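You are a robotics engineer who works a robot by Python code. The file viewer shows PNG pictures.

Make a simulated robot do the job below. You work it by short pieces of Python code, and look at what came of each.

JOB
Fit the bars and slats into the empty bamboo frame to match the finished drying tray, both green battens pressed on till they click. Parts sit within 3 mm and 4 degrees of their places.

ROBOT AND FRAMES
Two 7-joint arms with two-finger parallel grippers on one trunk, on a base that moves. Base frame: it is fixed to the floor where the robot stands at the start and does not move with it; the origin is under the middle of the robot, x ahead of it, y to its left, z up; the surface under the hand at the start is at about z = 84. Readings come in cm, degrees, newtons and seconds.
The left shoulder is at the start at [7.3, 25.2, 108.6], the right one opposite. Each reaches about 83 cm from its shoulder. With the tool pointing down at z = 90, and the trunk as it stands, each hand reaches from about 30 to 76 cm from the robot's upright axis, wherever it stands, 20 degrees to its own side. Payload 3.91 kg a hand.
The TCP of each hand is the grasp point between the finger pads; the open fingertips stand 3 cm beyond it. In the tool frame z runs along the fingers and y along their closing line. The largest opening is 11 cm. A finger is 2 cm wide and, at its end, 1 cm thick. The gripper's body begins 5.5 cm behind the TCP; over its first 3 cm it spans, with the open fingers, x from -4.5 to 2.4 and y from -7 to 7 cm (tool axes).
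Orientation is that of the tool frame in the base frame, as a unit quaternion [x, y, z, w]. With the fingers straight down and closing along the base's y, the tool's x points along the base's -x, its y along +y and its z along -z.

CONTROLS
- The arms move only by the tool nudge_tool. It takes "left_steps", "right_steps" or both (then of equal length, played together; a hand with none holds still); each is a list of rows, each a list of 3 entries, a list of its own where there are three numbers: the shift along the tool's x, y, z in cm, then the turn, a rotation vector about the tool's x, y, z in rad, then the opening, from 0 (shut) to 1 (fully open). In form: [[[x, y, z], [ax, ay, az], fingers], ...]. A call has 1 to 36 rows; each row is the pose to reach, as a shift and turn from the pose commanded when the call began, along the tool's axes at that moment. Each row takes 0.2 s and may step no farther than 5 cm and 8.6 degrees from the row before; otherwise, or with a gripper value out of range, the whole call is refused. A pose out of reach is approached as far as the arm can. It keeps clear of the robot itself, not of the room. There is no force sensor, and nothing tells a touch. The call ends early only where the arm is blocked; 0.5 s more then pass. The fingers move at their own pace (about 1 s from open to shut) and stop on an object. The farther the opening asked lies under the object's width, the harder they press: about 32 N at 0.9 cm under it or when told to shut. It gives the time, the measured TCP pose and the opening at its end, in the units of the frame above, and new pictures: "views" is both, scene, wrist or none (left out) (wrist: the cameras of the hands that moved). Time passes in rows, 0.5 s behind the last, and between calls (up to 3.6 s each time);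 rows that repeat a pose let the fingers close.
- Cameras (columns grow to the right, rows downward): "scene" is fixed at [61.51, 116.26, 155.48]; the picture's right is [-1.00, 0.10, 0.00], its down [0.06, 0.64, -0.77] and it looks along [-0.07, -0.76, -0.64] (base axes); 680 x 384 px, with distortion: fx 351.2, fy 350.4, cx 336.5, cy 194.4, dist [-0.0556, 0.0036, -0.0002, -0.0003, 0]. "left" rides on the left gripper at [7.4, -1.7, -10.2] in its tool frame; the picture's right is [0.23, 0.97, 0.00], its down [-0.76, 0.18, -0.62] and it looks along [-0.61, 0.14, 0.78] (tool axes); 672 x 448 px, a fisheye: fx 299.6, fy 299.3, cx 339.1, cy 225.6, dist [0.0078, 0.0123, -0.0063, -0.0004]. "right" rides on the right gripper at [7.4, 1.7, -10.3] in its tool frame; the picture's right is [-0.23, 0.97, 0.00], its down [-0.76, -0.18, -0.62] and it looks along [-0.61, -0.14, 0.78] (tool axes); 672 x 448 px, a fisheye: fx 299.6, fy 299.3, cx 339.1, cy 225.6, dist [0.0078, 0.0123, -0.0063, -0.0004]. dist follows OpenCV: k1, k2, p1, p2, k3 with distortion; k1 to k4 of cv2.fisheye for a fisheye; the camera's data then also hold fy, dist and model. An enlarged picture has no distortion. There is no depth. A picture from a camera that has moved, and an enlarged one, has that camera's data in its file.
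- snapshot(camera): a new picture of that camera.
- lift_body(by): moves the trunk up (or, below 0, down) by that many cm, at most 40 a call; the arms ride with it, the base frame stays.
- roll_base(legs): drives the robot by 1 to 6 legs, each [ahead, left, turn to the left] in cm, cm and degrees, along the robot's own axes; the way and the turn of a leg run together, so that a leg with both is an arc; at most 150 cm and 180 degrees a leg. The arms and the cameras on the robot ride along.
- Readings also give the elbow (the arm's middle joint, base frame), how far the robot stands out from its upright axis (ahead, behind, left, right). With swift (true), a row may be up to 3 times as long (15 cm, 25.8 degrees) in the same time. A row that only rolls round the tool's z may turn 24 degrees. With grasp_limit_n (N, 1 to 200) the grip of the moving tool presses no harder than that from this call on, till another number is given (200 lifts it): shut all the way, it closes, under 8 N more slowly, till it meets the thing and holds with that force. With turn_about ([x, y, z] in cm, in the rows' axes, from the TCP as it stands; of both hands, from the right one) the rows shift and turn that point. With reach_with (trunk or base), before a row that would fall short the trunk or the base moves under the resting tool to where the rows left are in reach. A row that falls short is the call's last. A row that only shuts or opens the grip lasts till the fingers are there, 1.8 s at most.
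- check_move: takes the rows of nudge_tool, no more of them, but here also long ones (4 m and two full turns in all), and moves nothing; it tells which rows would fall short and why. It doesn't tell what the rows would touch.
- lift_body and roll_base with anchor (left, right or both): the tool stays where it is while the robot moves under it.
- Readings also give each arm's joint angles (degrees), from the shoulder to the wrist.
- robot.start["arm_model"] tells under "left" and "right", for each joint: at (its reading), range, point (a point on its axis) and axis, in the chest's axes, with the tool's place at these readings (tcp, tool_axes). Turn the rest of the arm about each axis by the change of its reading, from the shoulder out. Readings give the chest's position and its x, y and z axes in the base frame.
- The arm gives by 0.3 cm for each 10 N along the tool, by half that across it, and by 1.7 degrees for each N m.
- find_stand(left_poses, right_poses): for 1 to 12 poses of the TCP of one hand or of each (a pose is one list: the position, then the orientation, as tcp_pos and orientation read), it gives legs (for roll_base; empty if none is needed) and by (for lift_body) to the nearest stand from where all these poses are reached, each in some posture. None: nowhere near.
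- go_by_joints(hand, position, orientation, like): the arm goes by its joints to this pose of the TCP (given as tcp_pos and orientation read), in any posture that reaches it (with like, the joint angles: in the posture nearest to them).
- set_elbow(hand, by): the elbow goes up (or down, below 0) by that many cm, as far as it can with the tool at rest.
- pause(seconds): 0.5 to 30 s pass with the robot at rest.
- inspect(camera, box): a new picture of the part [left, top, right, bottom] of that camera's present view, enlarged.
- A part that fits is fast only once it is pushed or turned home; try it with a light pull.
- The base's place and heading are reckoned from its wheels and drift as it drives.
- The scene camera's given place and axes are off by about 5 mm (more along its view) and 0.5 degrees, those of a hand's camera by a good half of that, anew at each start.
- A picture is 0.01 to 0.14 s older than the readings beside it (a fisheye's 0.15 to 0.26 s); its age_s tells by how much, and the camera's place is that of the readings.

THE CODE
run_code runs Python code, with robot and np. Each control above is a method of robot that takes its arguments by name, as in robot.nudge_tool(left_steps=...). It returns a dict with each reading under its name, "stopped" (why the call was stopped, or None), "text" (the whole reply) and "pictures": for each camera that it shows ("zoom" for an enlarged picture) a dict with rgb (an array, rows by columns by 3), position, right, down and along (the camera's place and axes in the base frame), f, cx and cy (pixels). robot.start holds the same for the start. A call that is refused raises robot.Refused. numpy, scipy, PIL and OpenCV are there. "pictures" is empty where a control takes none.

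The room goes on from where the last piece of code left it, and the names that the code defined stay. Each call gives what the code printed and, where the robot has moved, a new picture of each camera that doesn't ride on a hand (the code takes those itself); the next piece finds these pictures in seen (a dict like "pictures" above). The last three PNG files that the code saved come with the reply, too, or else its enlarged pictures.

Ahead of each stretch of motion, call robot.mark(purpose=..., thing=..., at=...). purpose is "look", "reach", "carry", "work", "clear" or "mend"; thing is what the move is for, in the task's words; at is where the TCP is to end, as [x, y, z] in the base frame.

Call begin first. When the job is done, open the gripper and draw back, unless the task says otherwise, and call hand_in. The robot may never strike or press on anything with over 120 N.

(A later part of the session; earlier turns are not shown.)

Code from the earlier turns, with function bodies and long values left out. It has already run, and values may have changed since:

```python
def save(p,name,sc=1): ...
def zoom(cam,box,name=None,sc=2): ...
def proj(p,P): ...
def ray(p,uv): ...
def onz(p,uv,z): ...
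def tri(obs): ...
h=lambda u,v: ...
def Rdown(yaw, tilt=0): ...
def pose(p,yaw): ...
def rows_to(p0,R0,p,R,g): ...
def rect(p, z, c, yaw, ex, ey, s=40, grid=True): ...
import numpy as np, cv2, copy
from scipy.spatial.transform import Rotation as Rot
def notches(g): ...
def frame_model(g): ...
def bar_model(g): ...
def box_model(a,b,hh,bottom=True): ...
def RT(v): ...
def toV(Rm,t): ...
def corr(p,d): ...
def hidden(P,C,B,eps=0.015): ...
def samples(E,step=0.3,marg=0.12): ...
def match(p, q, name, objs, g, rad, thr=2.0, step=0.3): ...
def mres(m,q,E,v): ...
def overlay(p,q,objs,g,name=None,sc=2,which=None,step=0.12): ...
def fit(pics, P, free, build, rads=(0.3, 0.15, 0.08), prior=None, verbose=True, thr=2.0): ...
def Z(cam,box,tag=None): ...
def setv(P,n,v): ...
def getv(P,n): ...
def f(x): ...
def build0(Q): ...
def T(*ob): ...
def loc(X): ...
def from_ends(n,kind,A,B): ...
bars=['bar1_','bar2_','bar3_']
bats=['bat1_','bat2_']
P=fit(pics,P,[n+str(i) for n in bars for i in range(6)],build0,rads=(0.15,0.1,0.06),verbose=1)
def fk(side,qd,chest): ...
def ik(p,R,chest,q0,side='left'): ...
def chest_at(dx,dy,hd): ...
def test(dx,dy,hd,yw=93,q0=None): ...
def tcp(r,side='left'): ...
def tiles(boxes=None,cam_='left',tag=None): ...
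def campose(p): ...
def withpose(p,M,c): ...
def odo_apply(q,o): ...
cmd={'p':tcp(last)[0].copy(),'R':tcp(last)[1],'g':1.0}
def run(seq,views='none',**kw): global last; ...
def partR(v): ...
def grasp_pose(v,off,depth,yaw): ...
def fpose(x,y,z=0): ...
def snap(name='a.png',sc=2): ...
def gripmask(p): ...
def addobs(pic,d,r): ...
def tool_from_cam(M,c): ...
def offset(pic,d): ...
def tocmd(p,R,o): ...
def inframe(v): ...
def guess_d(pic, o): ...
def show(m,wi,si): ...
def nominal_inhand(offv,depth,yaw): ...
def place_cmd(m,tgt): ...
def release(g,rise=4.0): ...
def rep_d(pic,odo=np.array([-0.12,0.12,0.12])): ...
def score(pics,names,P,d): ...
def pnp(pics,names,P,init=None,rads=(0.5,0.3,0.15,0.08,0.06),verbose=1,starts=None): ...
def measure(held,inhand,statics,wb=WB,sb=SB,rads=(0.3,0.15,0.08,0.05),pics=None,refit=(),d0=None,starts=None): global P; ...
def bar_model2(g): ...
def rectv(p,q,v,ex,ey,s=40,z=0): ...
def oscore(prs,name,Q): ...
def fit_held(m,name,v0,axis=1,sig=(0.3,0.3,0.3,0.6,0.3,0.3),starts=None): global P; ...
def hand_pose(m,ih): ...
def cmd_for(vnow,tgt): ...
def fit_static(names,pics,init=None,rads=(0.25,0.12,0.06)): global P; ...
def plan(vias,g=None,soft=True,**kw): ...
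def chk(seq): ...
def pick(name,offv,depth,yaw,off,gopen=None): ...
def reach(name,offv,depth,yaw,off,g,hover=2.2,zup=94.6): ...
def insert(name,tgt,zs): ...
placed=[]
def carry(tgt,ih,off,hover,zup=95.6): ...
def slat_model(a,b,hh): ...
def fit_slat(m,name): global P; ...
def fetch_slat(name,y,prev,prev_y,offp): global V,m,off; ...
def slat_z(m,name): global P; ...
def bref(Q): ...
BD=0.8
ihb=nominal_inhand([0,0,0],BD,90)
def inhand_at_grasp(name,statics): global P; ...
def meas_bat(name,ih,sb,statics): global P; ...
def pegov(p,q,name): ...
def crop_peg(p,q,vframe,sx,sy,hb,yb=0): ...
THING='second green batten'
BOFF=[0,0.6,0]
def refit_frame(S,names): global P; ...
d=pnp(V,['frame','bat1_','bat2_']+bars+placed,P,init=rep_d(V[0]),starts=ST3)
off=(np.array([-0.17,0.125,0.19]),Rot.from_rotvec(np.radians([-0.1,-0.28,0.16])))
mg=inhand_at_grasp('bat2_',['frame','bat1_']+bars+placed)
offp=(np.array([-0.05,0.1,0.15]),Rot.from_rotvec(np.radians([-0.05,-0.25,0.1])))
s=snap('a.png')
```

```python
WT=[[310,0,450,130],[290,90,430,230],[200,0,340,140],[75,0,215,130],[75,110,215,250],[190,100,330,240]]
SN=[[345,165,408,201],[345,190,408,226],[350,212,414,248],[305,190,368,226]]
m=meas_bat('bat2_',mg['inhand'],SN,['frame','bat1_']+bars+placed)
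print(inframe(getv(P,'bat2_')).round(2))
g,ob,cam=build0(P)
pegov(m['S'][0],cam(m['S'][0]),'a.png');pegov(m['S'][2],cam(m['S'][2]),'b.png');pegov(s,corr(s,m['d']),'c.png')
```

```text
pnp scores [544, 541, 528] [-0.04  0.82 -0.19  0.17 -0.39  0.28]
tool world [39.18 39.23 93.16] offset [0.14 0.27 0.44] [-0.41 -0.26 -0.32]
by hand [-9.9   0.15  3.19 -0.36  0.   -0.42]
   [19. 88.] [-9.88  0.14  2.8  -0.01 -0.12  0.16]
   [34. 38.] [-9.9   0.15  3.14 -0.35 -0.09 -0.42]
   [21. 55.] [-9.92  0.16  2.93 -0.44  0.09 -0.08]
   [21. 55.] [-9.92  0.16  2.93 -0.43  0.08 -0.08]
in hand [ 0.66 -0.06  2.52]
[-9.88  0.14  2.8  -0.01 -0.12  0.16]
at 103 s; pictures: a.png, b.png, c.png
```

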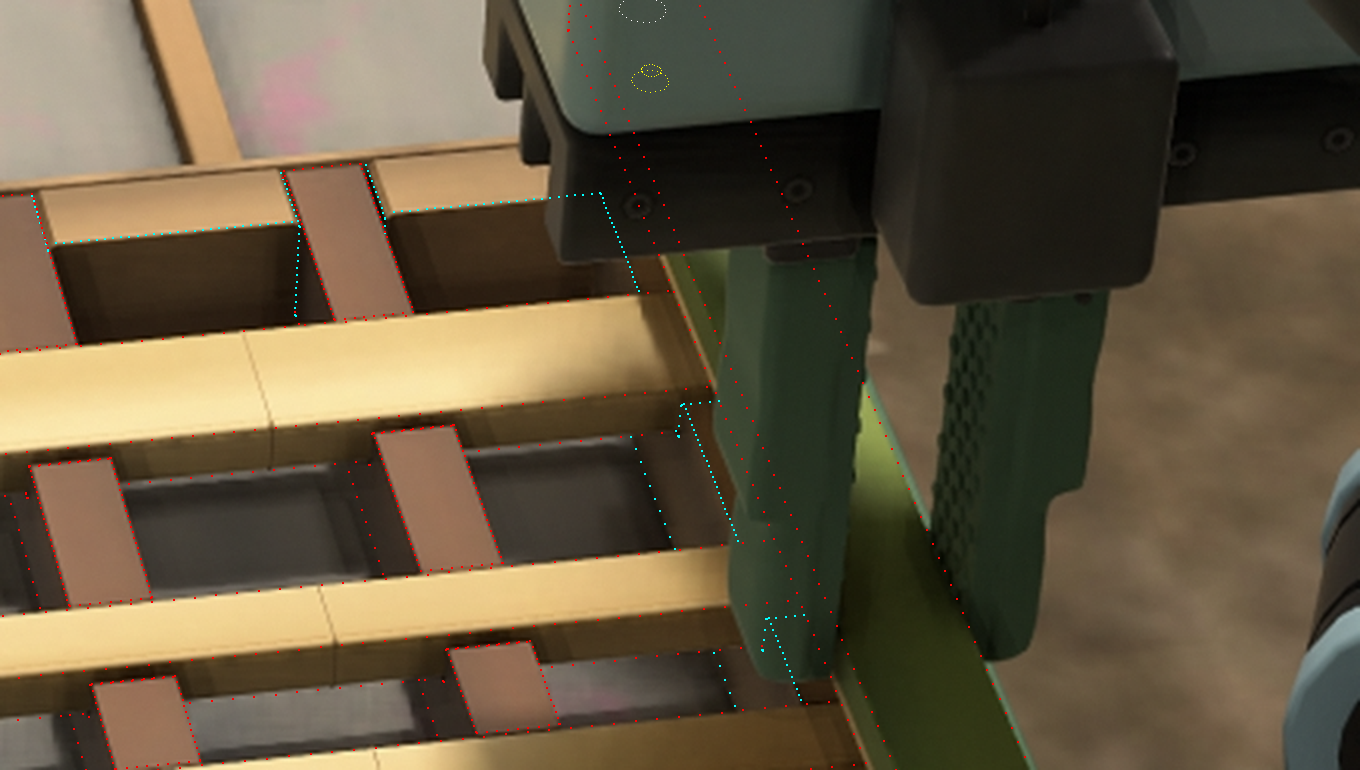

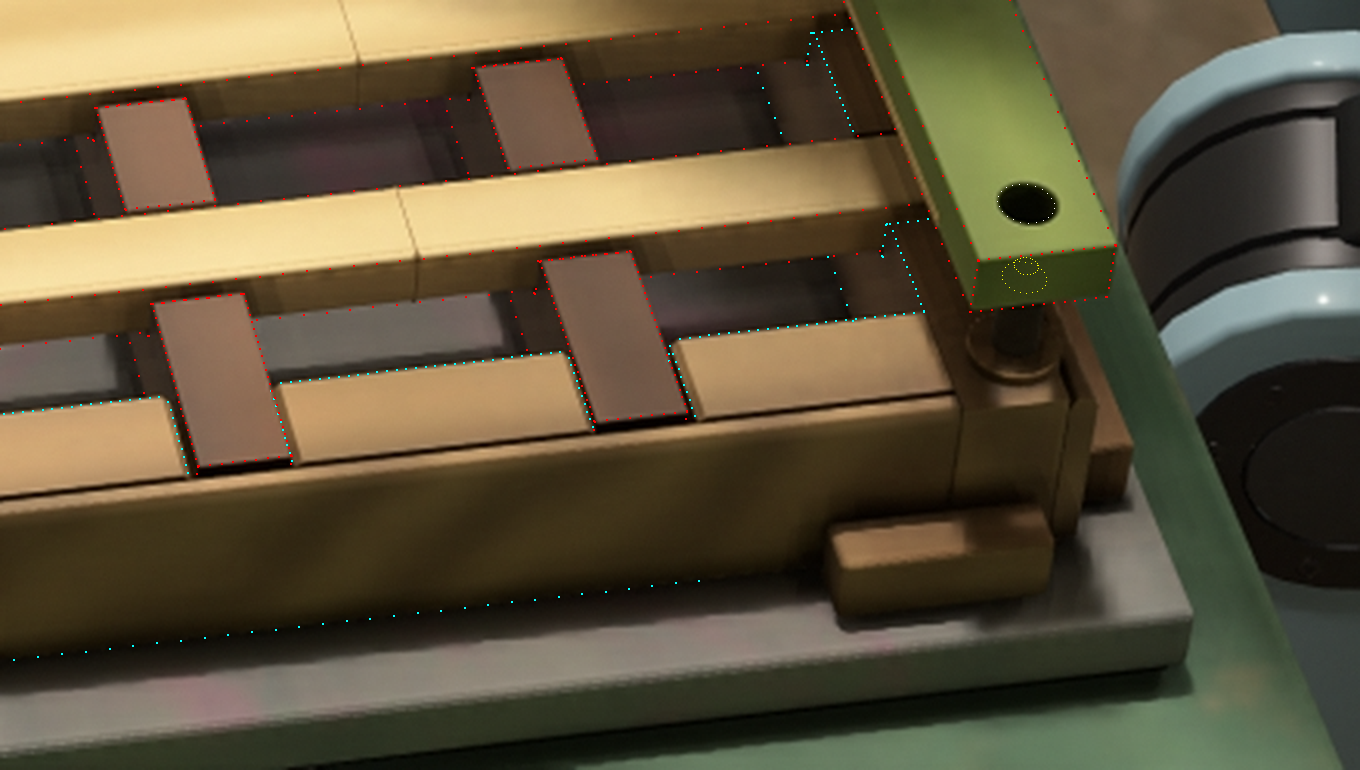

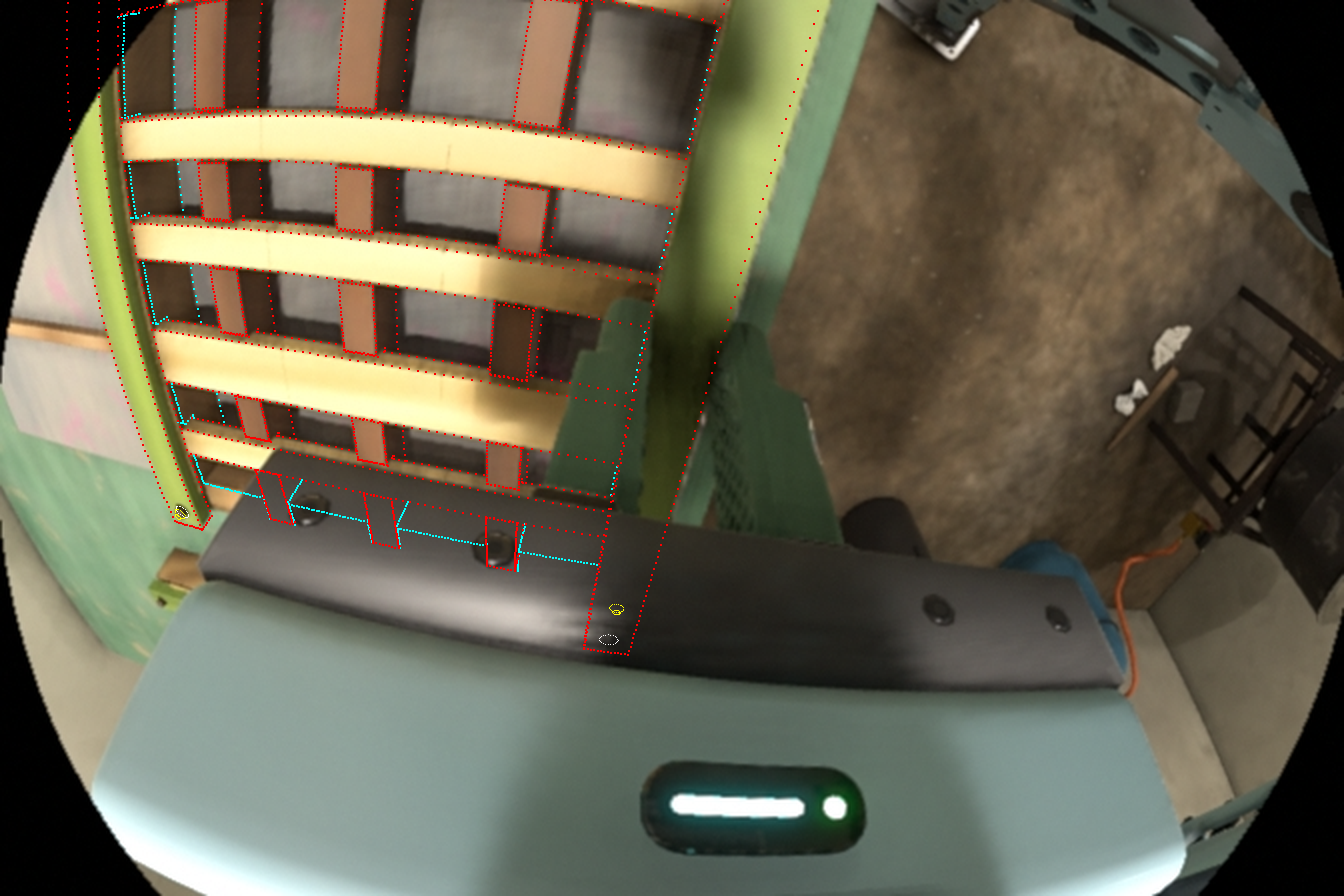

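```python
print([v.get('age_s') for v in m['V']],[v.get('age_s') for v in m['S']])
r=robot.pause(seconds=0.5);last=r;print(tcp(r)[0],cmd['p'],r['clock'],np.degrees((tcp(r)[1]*cmd['R'].inv()).as_rotvec()).round(2))
m=meas_bat('bat2_',mg['inhand'],SN,['frame','bat1_']+bars+placed)
print(inframe(getv(P,'bat2_')).round(2))
g,ob,cam=build0(P)
s=snap('c.png')
pegov(m['V'][0],corr(m['V'][0],m['d']),'a.png');pegov(m['S'][2],cam(m['S'][2]),'b.png');pegov(s,corr(s,m['d']),'c.png')
```

```text
[0.206, 0.206, 0.206, 0.206, 0.206, 0.206] [0.022, 0.022, 0.022, 0.022]
[39.36 39.05 92.61] [39.03467079 38.95712326 92.721474  ] 104.0 [-0.15 -0.12  0.14]
pnp scores [518, 517, 515] [-0.11  0.52  0.12  0.04 -0.09 -0.13]
tool world [39.18 39.21 92.77] offset [0.15 0.25 0.05] [-0.29 -0.25  0.19]
by hand [-9.89  0.13  2.8  -0.24  0.01  0.09]
   [29. 87.] [-9.89  0.12  2.79  0.05 -0.03  0.17]
   [29. 87.] [-9.89  0.12  2.79  0.05 -0.03  0.17]
   [29. 87.] [-9.89  0.12  2.79  0.06 -0.05  0.16]
   [29. 87.] [-9.89  0.12  2.79  0.06 -0.05  0.16]
in hand [ 0.67 -0.04  2.14]
[-9.89  0.12  2.79  0.05 -0.03  0.17]
at 104 s; pictures: scene, a.png, b.png, c.png
```

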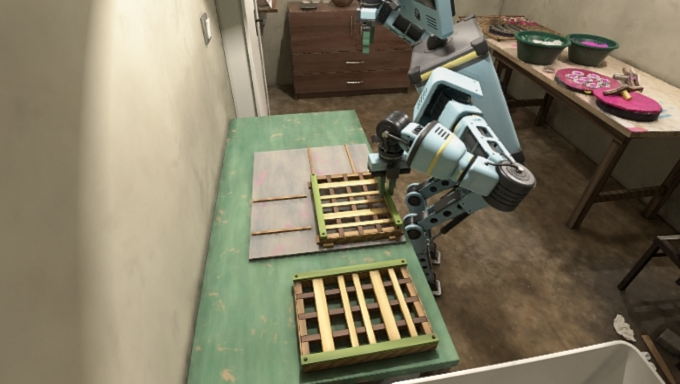

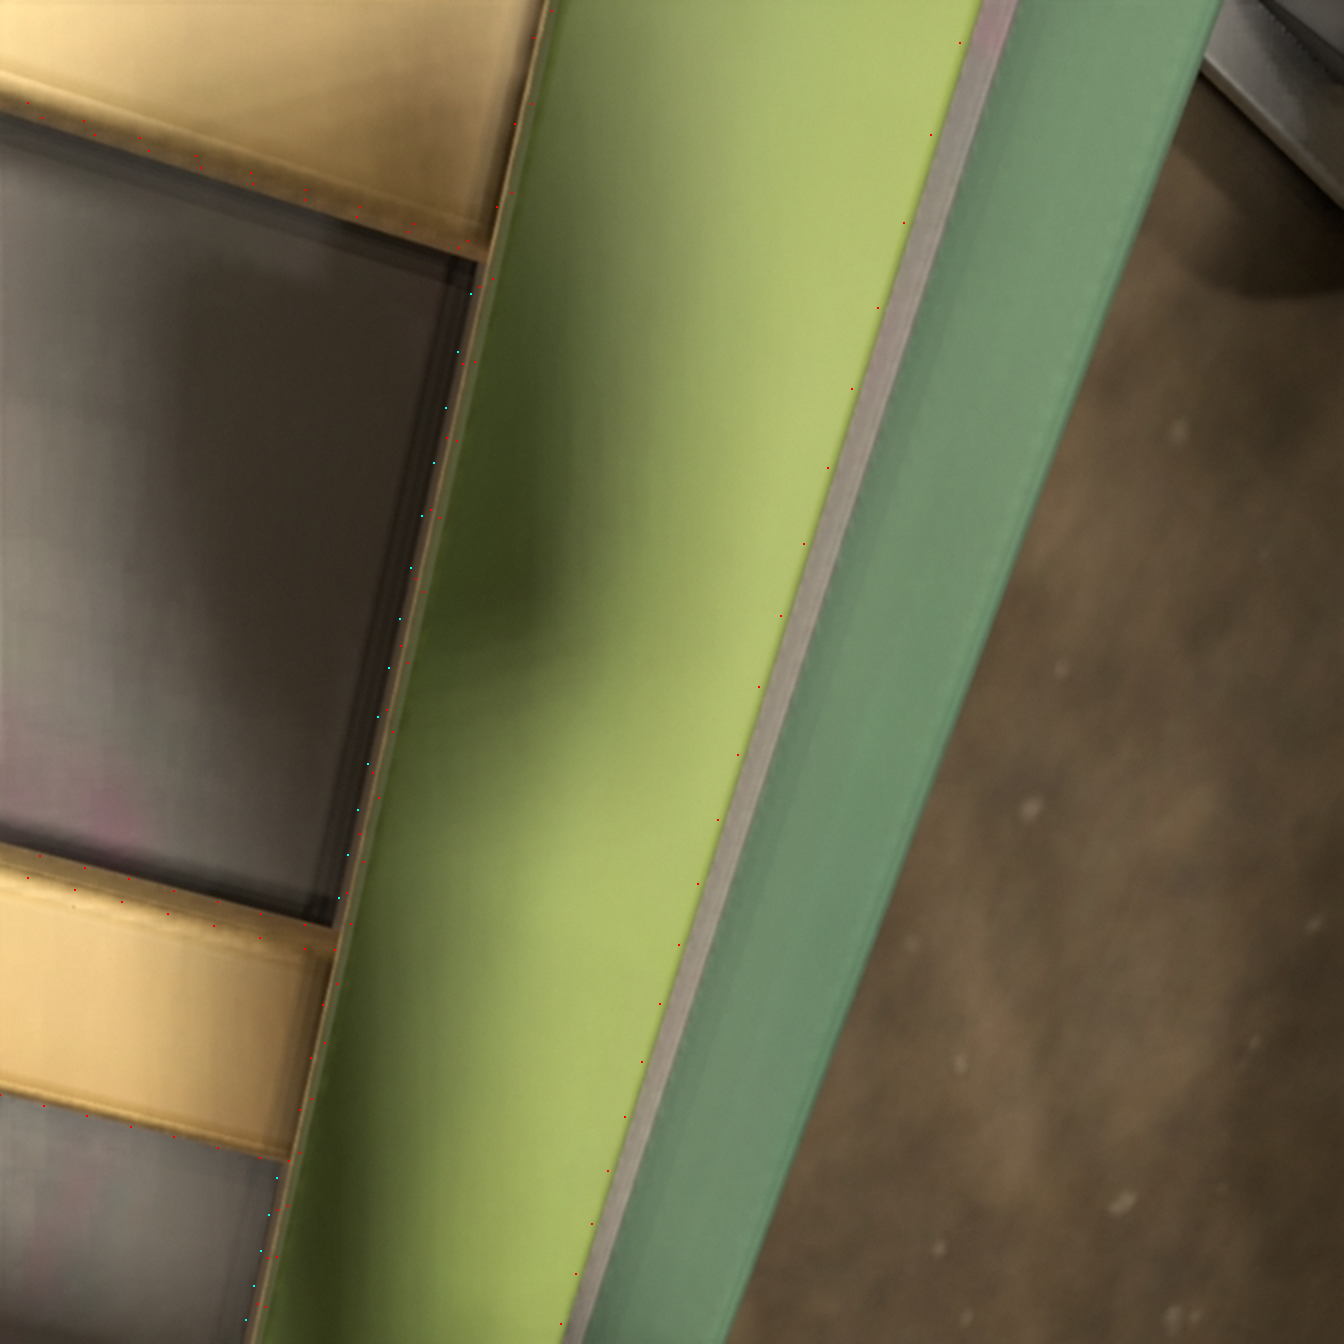

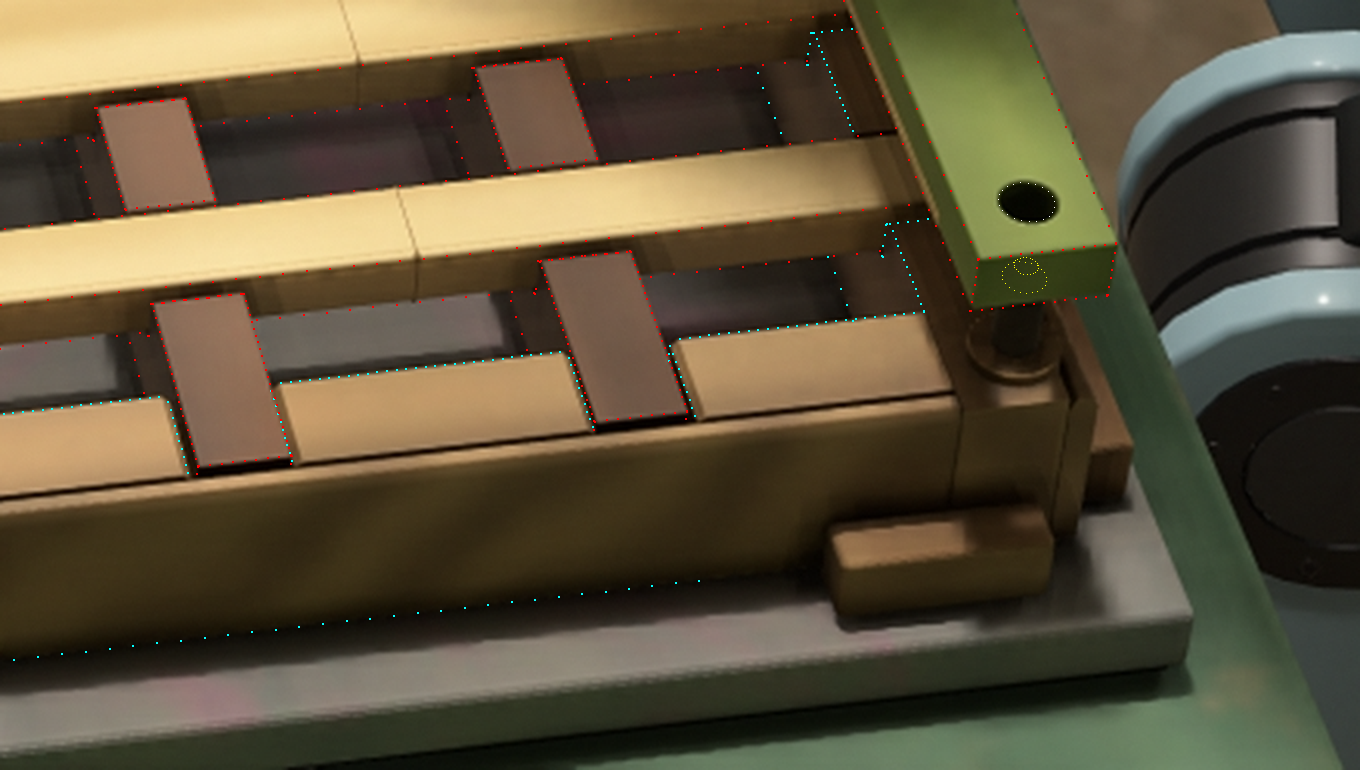

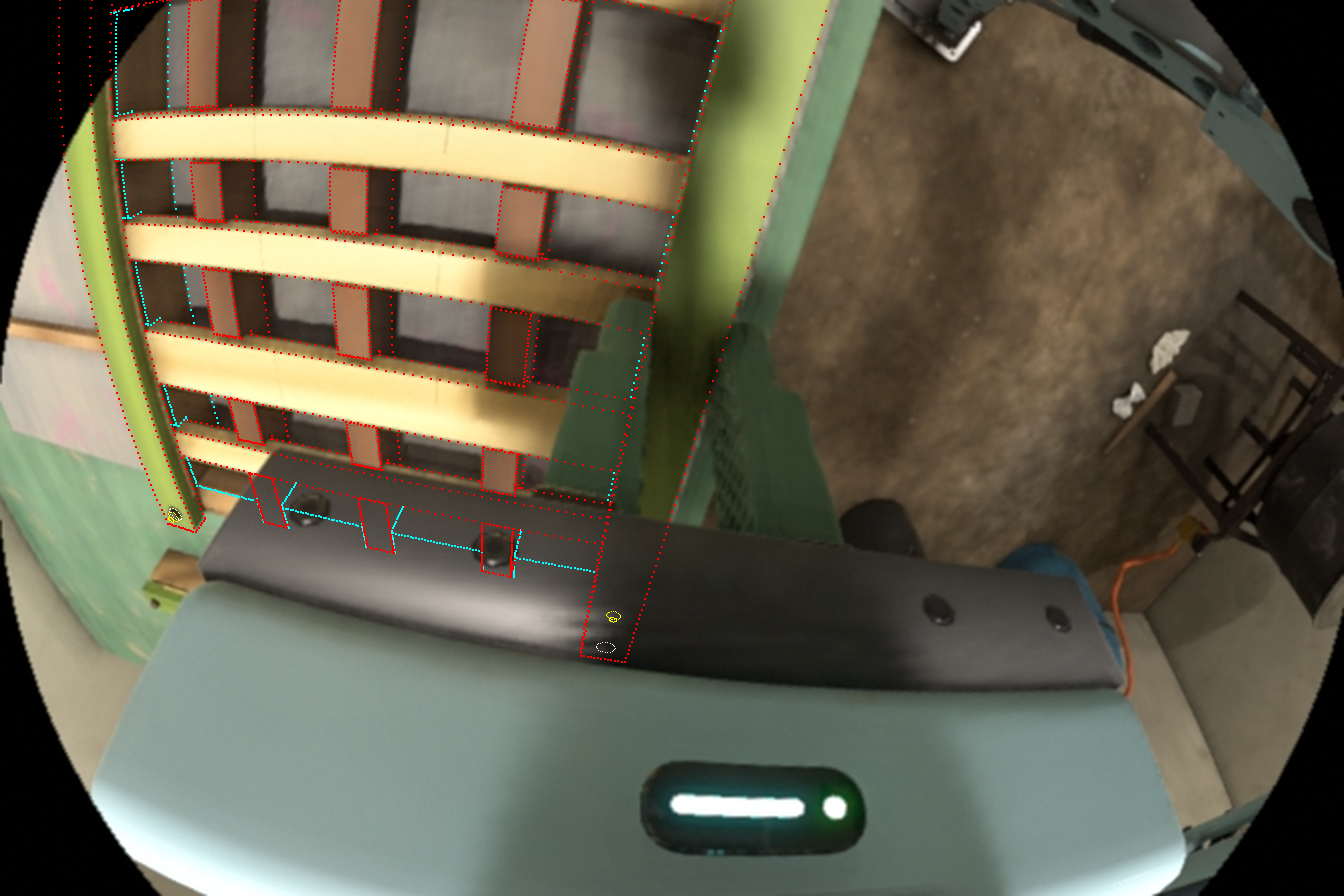

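```python
r=insert('bat2_',fpose(-10.1,0,2.35),(0.85,0.55,0.25,0.05,0))
m=meas_bat('bat2_',mg['inhand'],SN,['frame','bat1_']+bars+placed)
print(inframe(getv(P,'bat2_')).round(2))
g,ob,cam=build0(P)
pegov(m['S'][2],cam(m['S'][2]),'b.png')
```

```text
delta [-0.21 -0.13 -0.44] [-0.05  0.03 -0.17]
rows 5 stopped None | t 105.0 tcp [38.88 38.84 92.24] err [ 0.05  0.01 -0.04] [-0.34 -0.07 -0.18] w 1.69 q [-42.1, 60.4, 86.1, 141.1, 93.5, -103.4, 132.7] chest [8.14, -0.71, 109.35]
pnp scores [510, 510, 506] [-0.14  0.51  0.07 -0.05 -0.17 -0.04]
tool world [38.81 39.03 92.41] offset [-0.01  0.21  0.13] [-0.3  -0.28 -0.18]
by hand [-1.028e+01 -3.000e-02  2.440e+00 -3.000e-01  1.000e-02 -4.500e-01]
   [26. 89.] [-1.027e+01 -3.000e-02  2.370e+00 -8.000e-02 -1.000e-02 -4.100e-01]
   [25. 89.] [-1.027e+01 -3.000e-02  2.370e+00 -8.000e-02 -1.000e-02 -4.100e-01]
   [25. 89.] [-10.27  -0.03   2.37  -0.08  -0.02  -0.41]
   [24. 89.] [-1.027e+01 -3.000e-02  2.370e+00 -8.000e-02 -1.000e-02 -4.100e-01]
in hand [ 0.66 -0.04  2.21]
[-1.027e+01 -3.000e-02  2.370e+00 -8.000e-02 -1.000e-02 -4.100e-01]
at 105 s; pictures: scene, b.png
```

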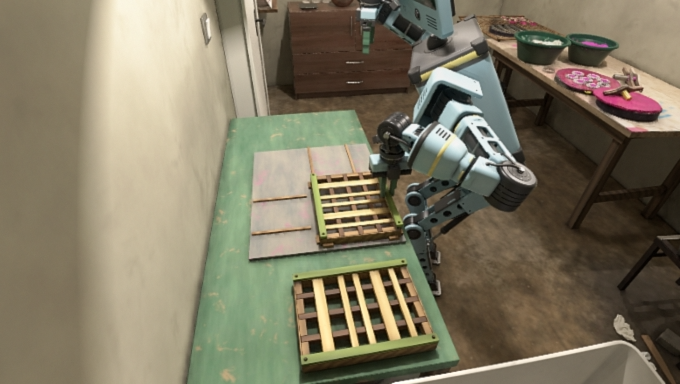

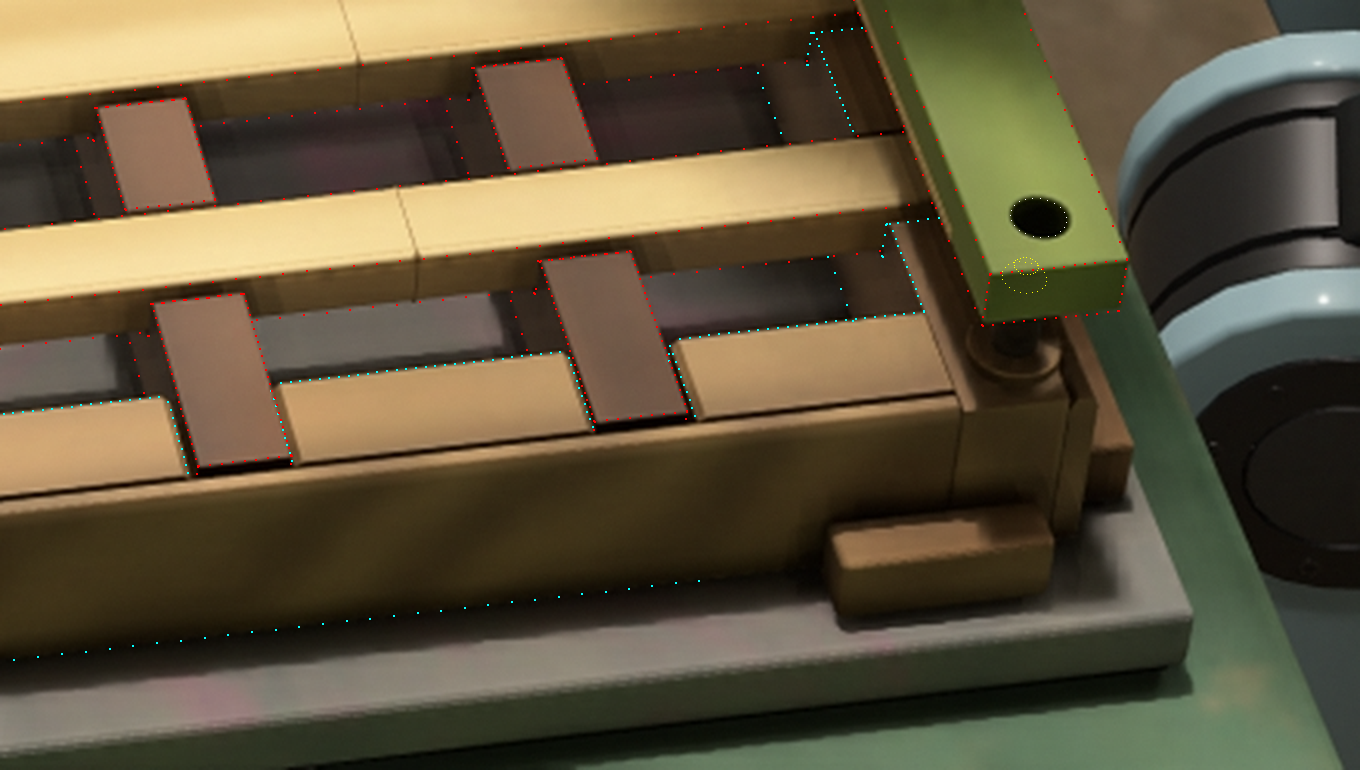

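```python
print({k:v for k,v in P.items() if not any(k.startswith(n) for n in bars+placed+bats+['frame'])} if isinstance(P,dict) else None)
r=insert('bat2_',fpose(-10.1,0,1.65),(1.0,0.88,0.65,0.4,0.15,0.03,0))
m=meas_bat('bat2_',mg['inhand'],SN,['frame','bat1_']+bars+placed)
print(inframe(getv(P,'bat2_')).round(2))
g,ob,cam=build0(P)
pegov(m['S'][2],cam(m['S'][2]),'b.png')
```

```text
{'ax': 9.2, 'ay': 12.2, 't': 1.4, 'w': 0.4, 'H': 2.58, 'ds': 0.7, 'db': 1.8, 'bs': 5.2, 'bw': 0.665, 'c': 0.11, 's0': -8.3, 's1': -2.8, 's2': 0.8, 's3': 5.5, 's4': 9.7, 'hw': 1.267, 'hn': 0.765, 'px': 10.1, 'py': 13.1, 'ph': 1.45, 'bl': 13.485, 'bt': np.float64(0.5999016837103401), 'bh': 1.78, 'bd': np.float64(0.697832082249254), 'sl': 10.46, 'sW': 1.18, 'sN': 0.68, 'sh': np.float64(0.7875747401941938), 'tl': np.float64(13.984668418166317), 'tw': np.float64(0.883154053371482), 'th': 0.9, 'scene0': np.float64(0.04849975541591524), 'scene1': np.float64(0.3559997544734729), 'scene2': np.float64(0.02600096378503145), 'scene3': np.float64(0.4020729616536618), 'scene4': np.float64(0.15050040754797733), 'scene5': np.float64(0.0855777254719487), 'left0': np.float64(-0.04870444701133883), 'left1': np.float64(0.43600243602966593), 'left2': np.float64(-0.02830228025585602), 'left3': np.float64(0.0665606814325338), 'left4': np.float64(0.012602741960521188), 'left5': np.float64(0.0518885255033058), 'right0': np.float64(-0.14967872522103373), 'right1': np.float64(-0.36680121306682006), 'right2': np.float64(-0.008706603001256578), 'right3': np.float64(-0.1923279814109376), 'right4': np.float64(0.2542189609471937), 'right5': np.float64(-0.09643007755563252)}
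delta [ 0.17  0.04 -0.72] [0.08 0.02 0.41]
rows 7 stopped None | t 106.6 tcp [39.   38.83 91.51] err [ 0.   -0.04 -0.05] [ 0.07 -0.24 -0.11] w 1.69 q [-42.5, 60.4, 84.5, 141.3, 91.7, -102.2, 133.2] chest [8.14, -0.71, 109.35]
pnp scores [479, 478, 478] [-0.05  0.55 -0.03  0.15 -0.19 -0.02]
tool world [38.94 39.04 91.61] offset [-0.06  0.17  0.05] [-0.1  -0.5  -0.17]
by hand [-10.14  -0.02   1.64  -0.04  -0.21  -0.02]
   [29. 74.] [-10.14  -0.03   1.6    0.16  -0.31  -0.06]
   [29. 74.] [-10.14  -0.03   1.6    0.16  -0.31  -0.06]
   [29. 74.] [-10.14  -0.03   1.6    0.17  -0.31  -0.06]
   [28. 73.] [-10.14  -0.03   1.6    0.17  -0.31  -0.06]
in hand [ 0.67 -0.03  2.17]
[-10.14  -0.03   1.6    0.16  -0.31  -0.06]
at 107 s; pictures: scene, b.png
```

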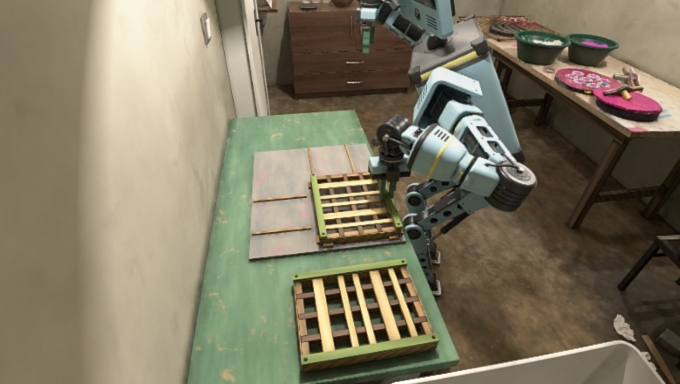

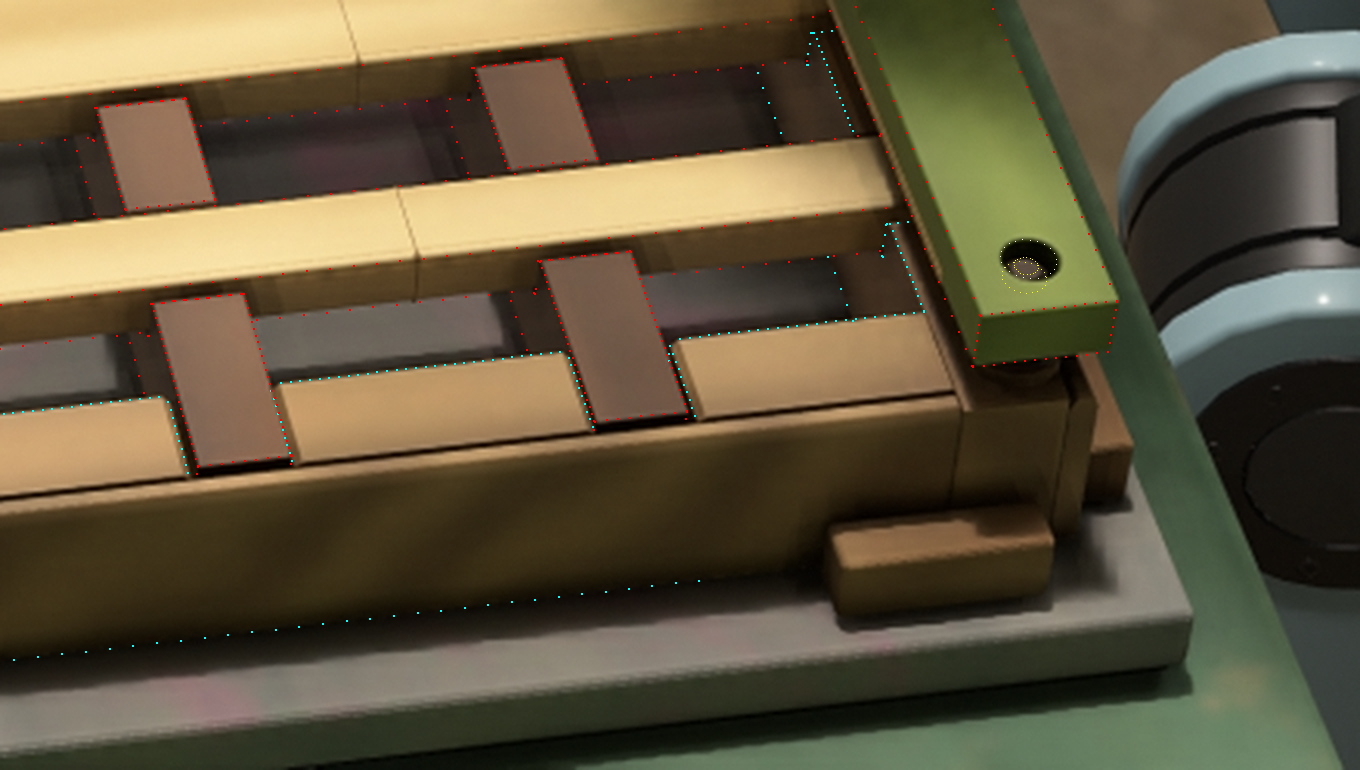

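```python
seat=cmd['p']+[0.02,0.01,-0.48];Rs_=cmd['R']
robot.mark(purpose='work',thing=THING,at=list(map(float,seat)))
r=run([(seat+[0,0,z],Rs_,0.) for z in (0.25,0,-0.25,-0.5,-0.75,-1.0,-1.2,-1.3,-1.3)])
print('seat',seat)
m=meas_bat('bat2_',mg['inhand'],SN,['frame','bat1_']+bars+placed)
print(inframe(getv(P,'bat2_')).round(2))
g,ob,cam=build0(P)
pegov(m['S'][2],cam(m['S'][2]),'b.png'); save(m['S'][2],'a.png',2)
Sp=m['S']
```

```text
rows 9 stopped None | t 108.5 tcp [39.04 38.88 90.99] err [0.02 0.   1.21] [ 0.49 -0.8   0.05] w 1.7 q [-42.6, 60.1, 83.2, 141.3, 89.9, -101.1, 132.8] chest [7.9, -0.88, 109.27]
seat [39.0159305  38.87528108 91.07768208]
pnp scores [462, 460, 452] [-0.13  0.53  0.01  0.27 -0.18  0.1 ]
tool world [38.99 39.09 91.03] offset [-0.02  0.21  1.25] [ 0.19 -1.03 -0.16]
by hand [-10.06   0.04   1.05   0.23  -0.74  -0.02]
   [37. 70.] [-1.008e+01  5.000e-02  1.170e+00  7.000e-02 -7.400e-01 -1.000e-02]
   [37. 70.] [-1.008e+01  5.000e-02  1.170e+00  7.000e-02 -7.300e-01 -1.000e-02]
   [37. 70.] [-1.008e+01  5.000e-02  1.170e+00  7.000e-02 -7.400e-01 -1.000e-02]
   [37. 70.] [-1.008e+01  5.000e-02  1.170e+00  8.000e-02 -7.300e-01 -1.000e-02]
in hand [ 0.65 -0.02  2.01]
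[-1.008e+01  5.000e-02  1.170e+00  7.000e-02 -7.400e-01 -1.000e-02]
at 109 s; pictures: scene, b.png, a.png
```

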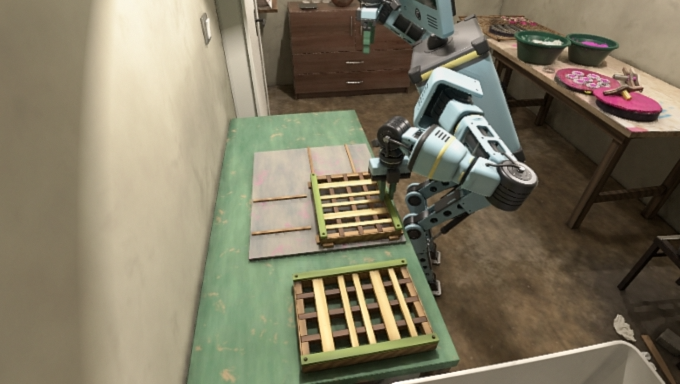

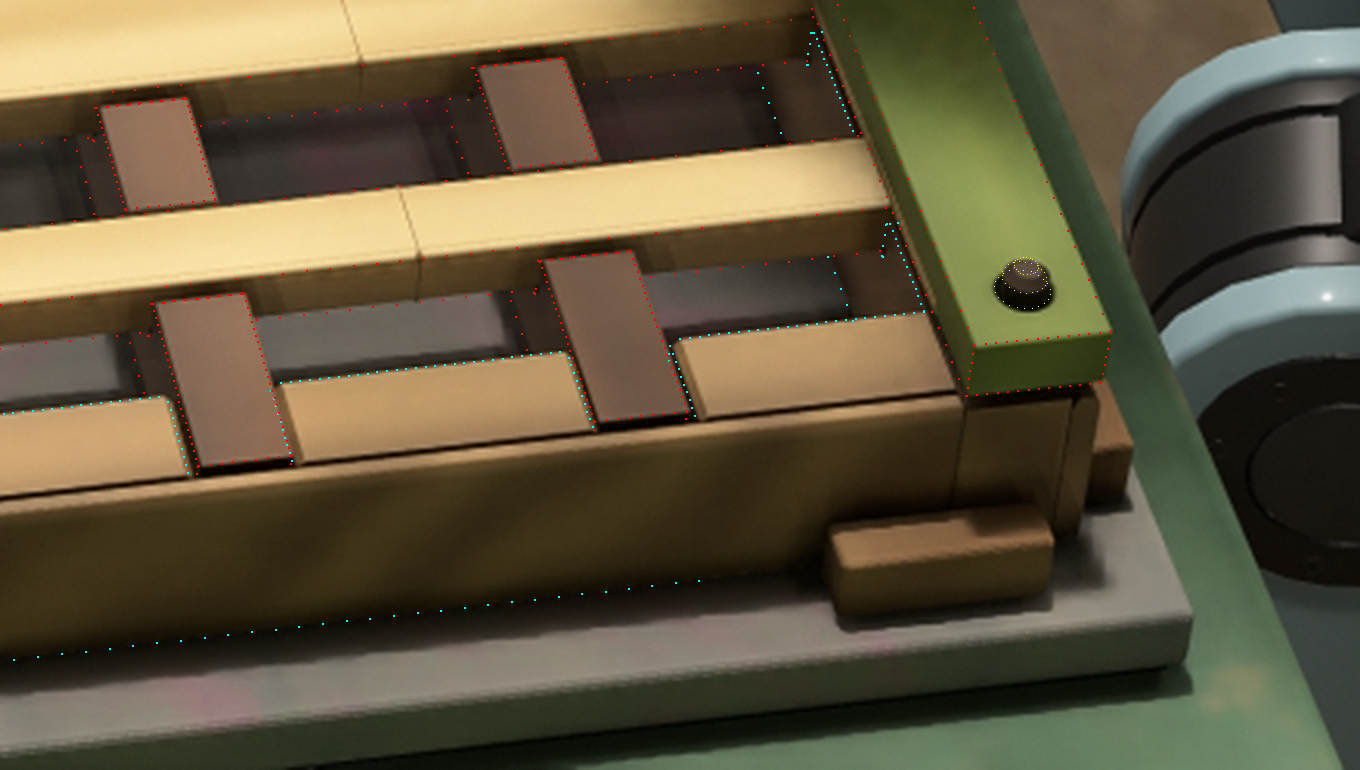

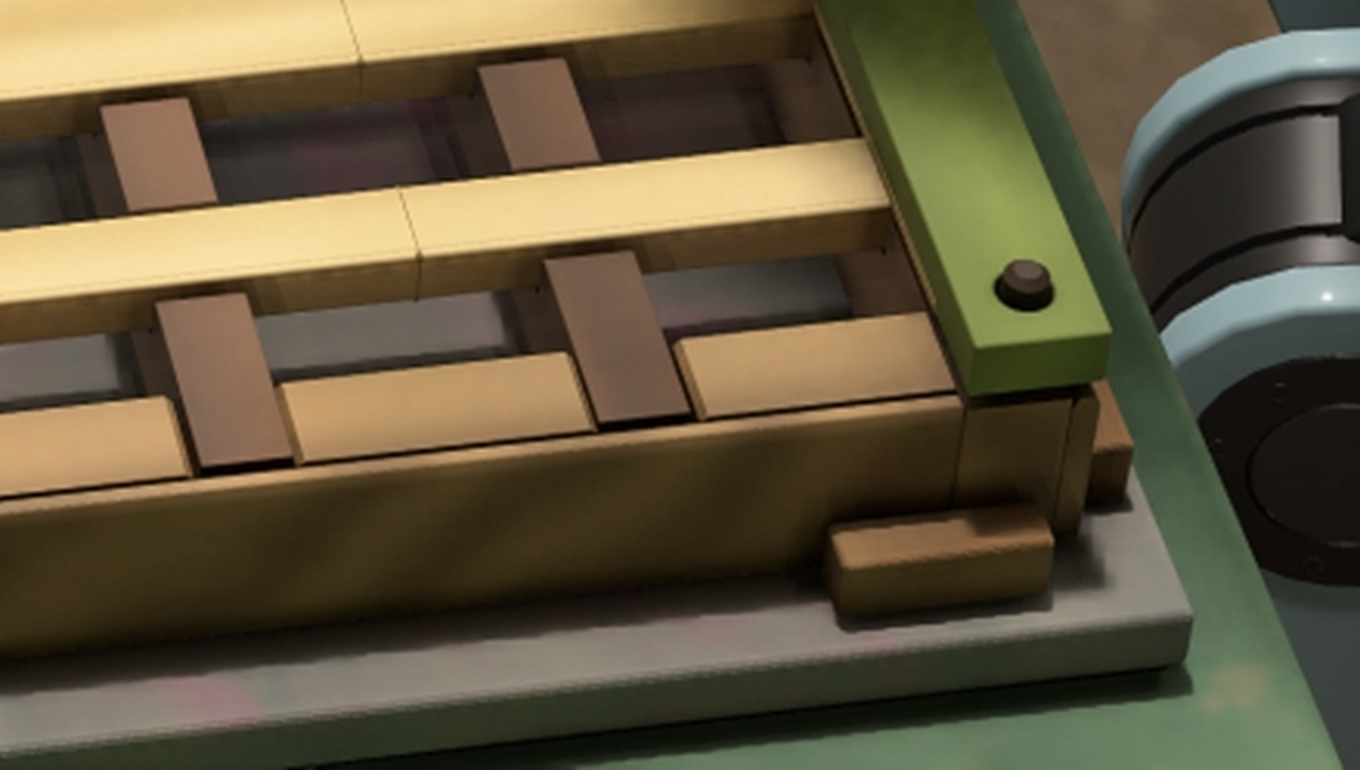

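```python
robot.mark(purpose='work',thing=THING,at=list(map(float,seat+[0,0,0.35])))
r=run([(seat+[0,0,z],Rs_,0.) for z in (-0.8,-0.3,0.05,0.28,0.38,0.38)])
Sq=tiles(SN,'scene','s')
g,ob,cam=build0(P)
pegov(Sq[2],cam(Sq[2]),'b.png'); save(Sq[2],'a.png',2)
```

```text
rows 6 stopped None | t 109.8 tcp [39.06 38.92 91.33] err [ 0.04  0.04 -0.13] [-0.01 -0.16  0.14] w 1.69 q [-42.1, 60.3, 84.0, 141.3, 91.5, -102.3, 133.2] chest [7.99, -0.75, 109.26]
at 110 s; pictures: scene, b.png, a.png
```

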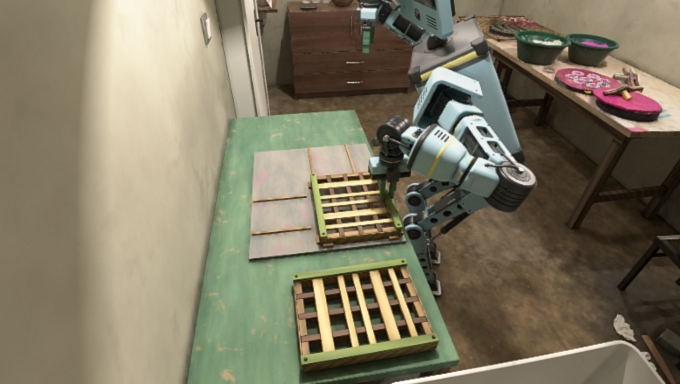

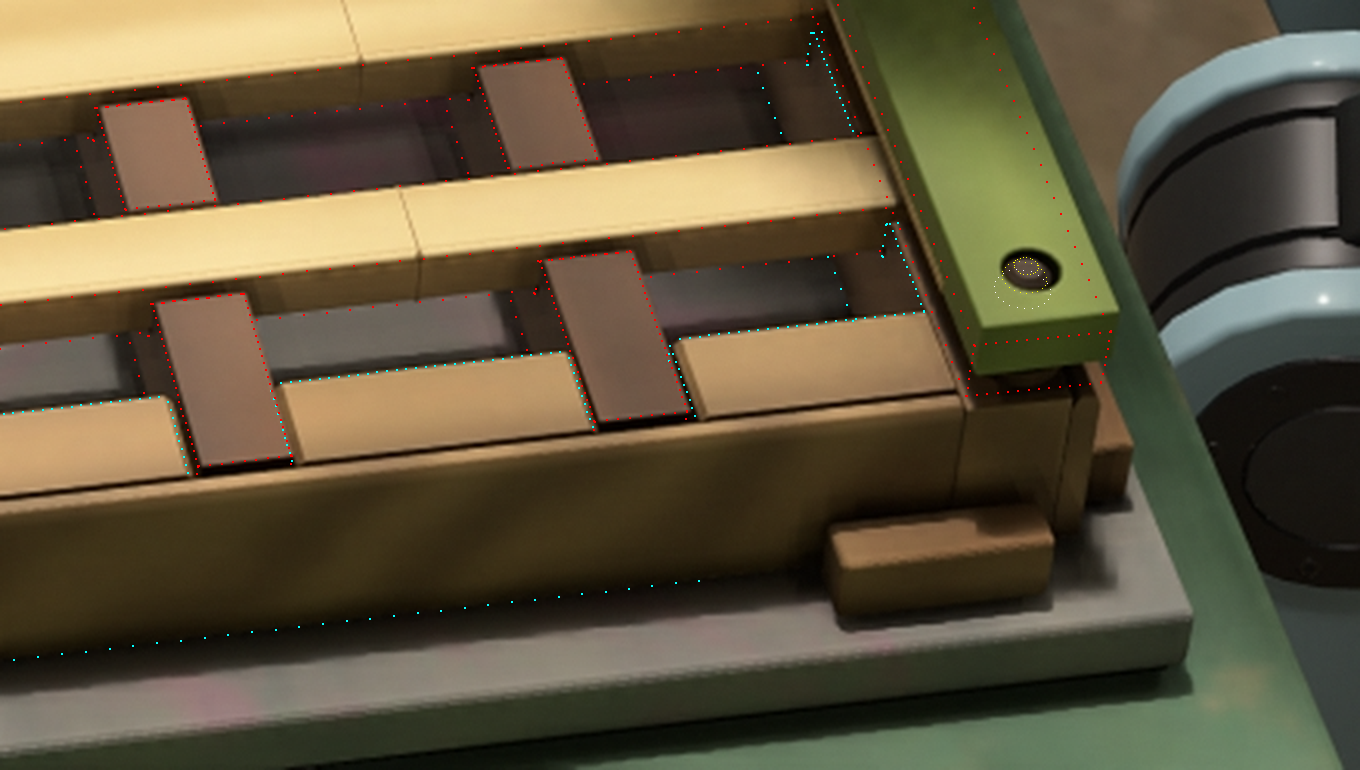

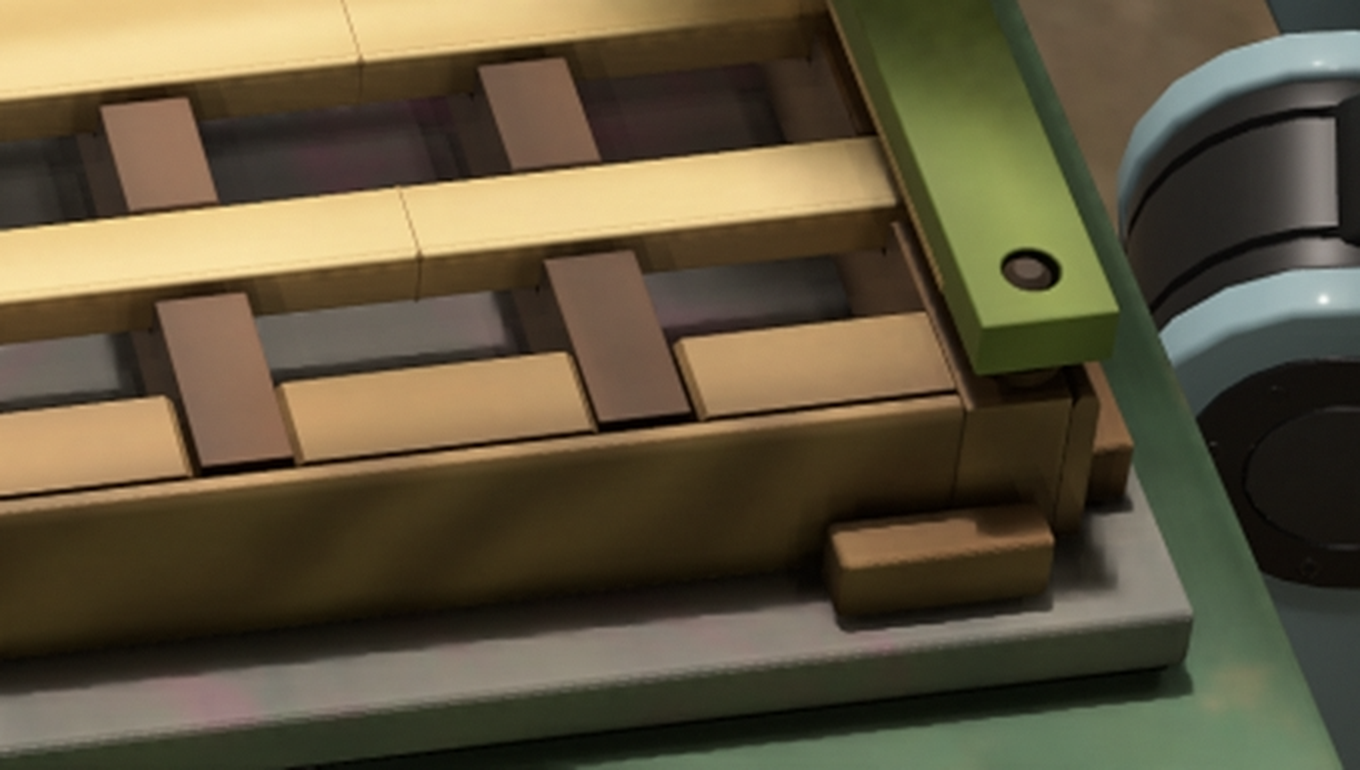

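```python
m=meas_bat('bat2_',m['inhand'],SN,['frame','bat1_']+bars+placed)
print(inframe(getv(P,'bat2_')).round(2))
g,ob,cam=build0(P)
s=snap('c.png')
z1=Z('left',[300,0,400,100]);z2=Z('left',[280,80,380,180])
save(z1,'a.png',2);save(z2,'b.png',2)
for n in bars+placed+['bat1_']: print(n,inframe(getv(P,n)).round(2))
```

```text
pnp scores [437, 436, 417] [-0.17  0.46  0.13  0.25 -0.15  0.09]
tool world [38.96 39.08 91.36] offset [-0.06  0.21 -0.09] [-0.14 -0.35 -0.15]
by hand [-10.14   0.03   1.51  -0.23  -0.04  -0.  ]
   [39. 84.] [-10.13   0.04   1.61  -0.29  -0.06   0.02]
   [39. 83.] [-10.13   0.04   1.61  -0.29  -0.06   0.02]
   [38. 84.] [-10.13   0.04   1.61  -0.29  -0.06   0.02]
   [38. 83.] [-10.13   0.04   1.61  -0.29  -0.06   0.02]
in hand [ 0.65 -0.04  1.91]
[-10.13   0.04   1.61  -0.29  -0.06   0.02]
bar1_ [-5.15 -0.02  0.    0.    0.   -0.  ]
bar2_ [-0.05 -0.02  0.    0.    0.   -0.  ]
bar3_ [ 5.2  -0.02  0.    0.    0.    0.25]
sl4_ [-0.05 -8.29  0.13  0.04 -0.03  0.02]
sl3_ [ 0.01 -2.77  0.13  0.    0.    0.03]
sl2_ [-0.    0.82  0.12  0.    0.    0.02]
sl1_ [-0.    5.53  0.12  0.    0.    0.02]
sl0_ [ 0.03  9.72  0.12  0.    0.   -0.  ]
bat1_ [ 1.008e+01  1.000e-02  1.170e+00  7.000e-02 -1.000e-02 -4.000e-02]
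at 110 s; pictures: c.png, a.png, b.png
```

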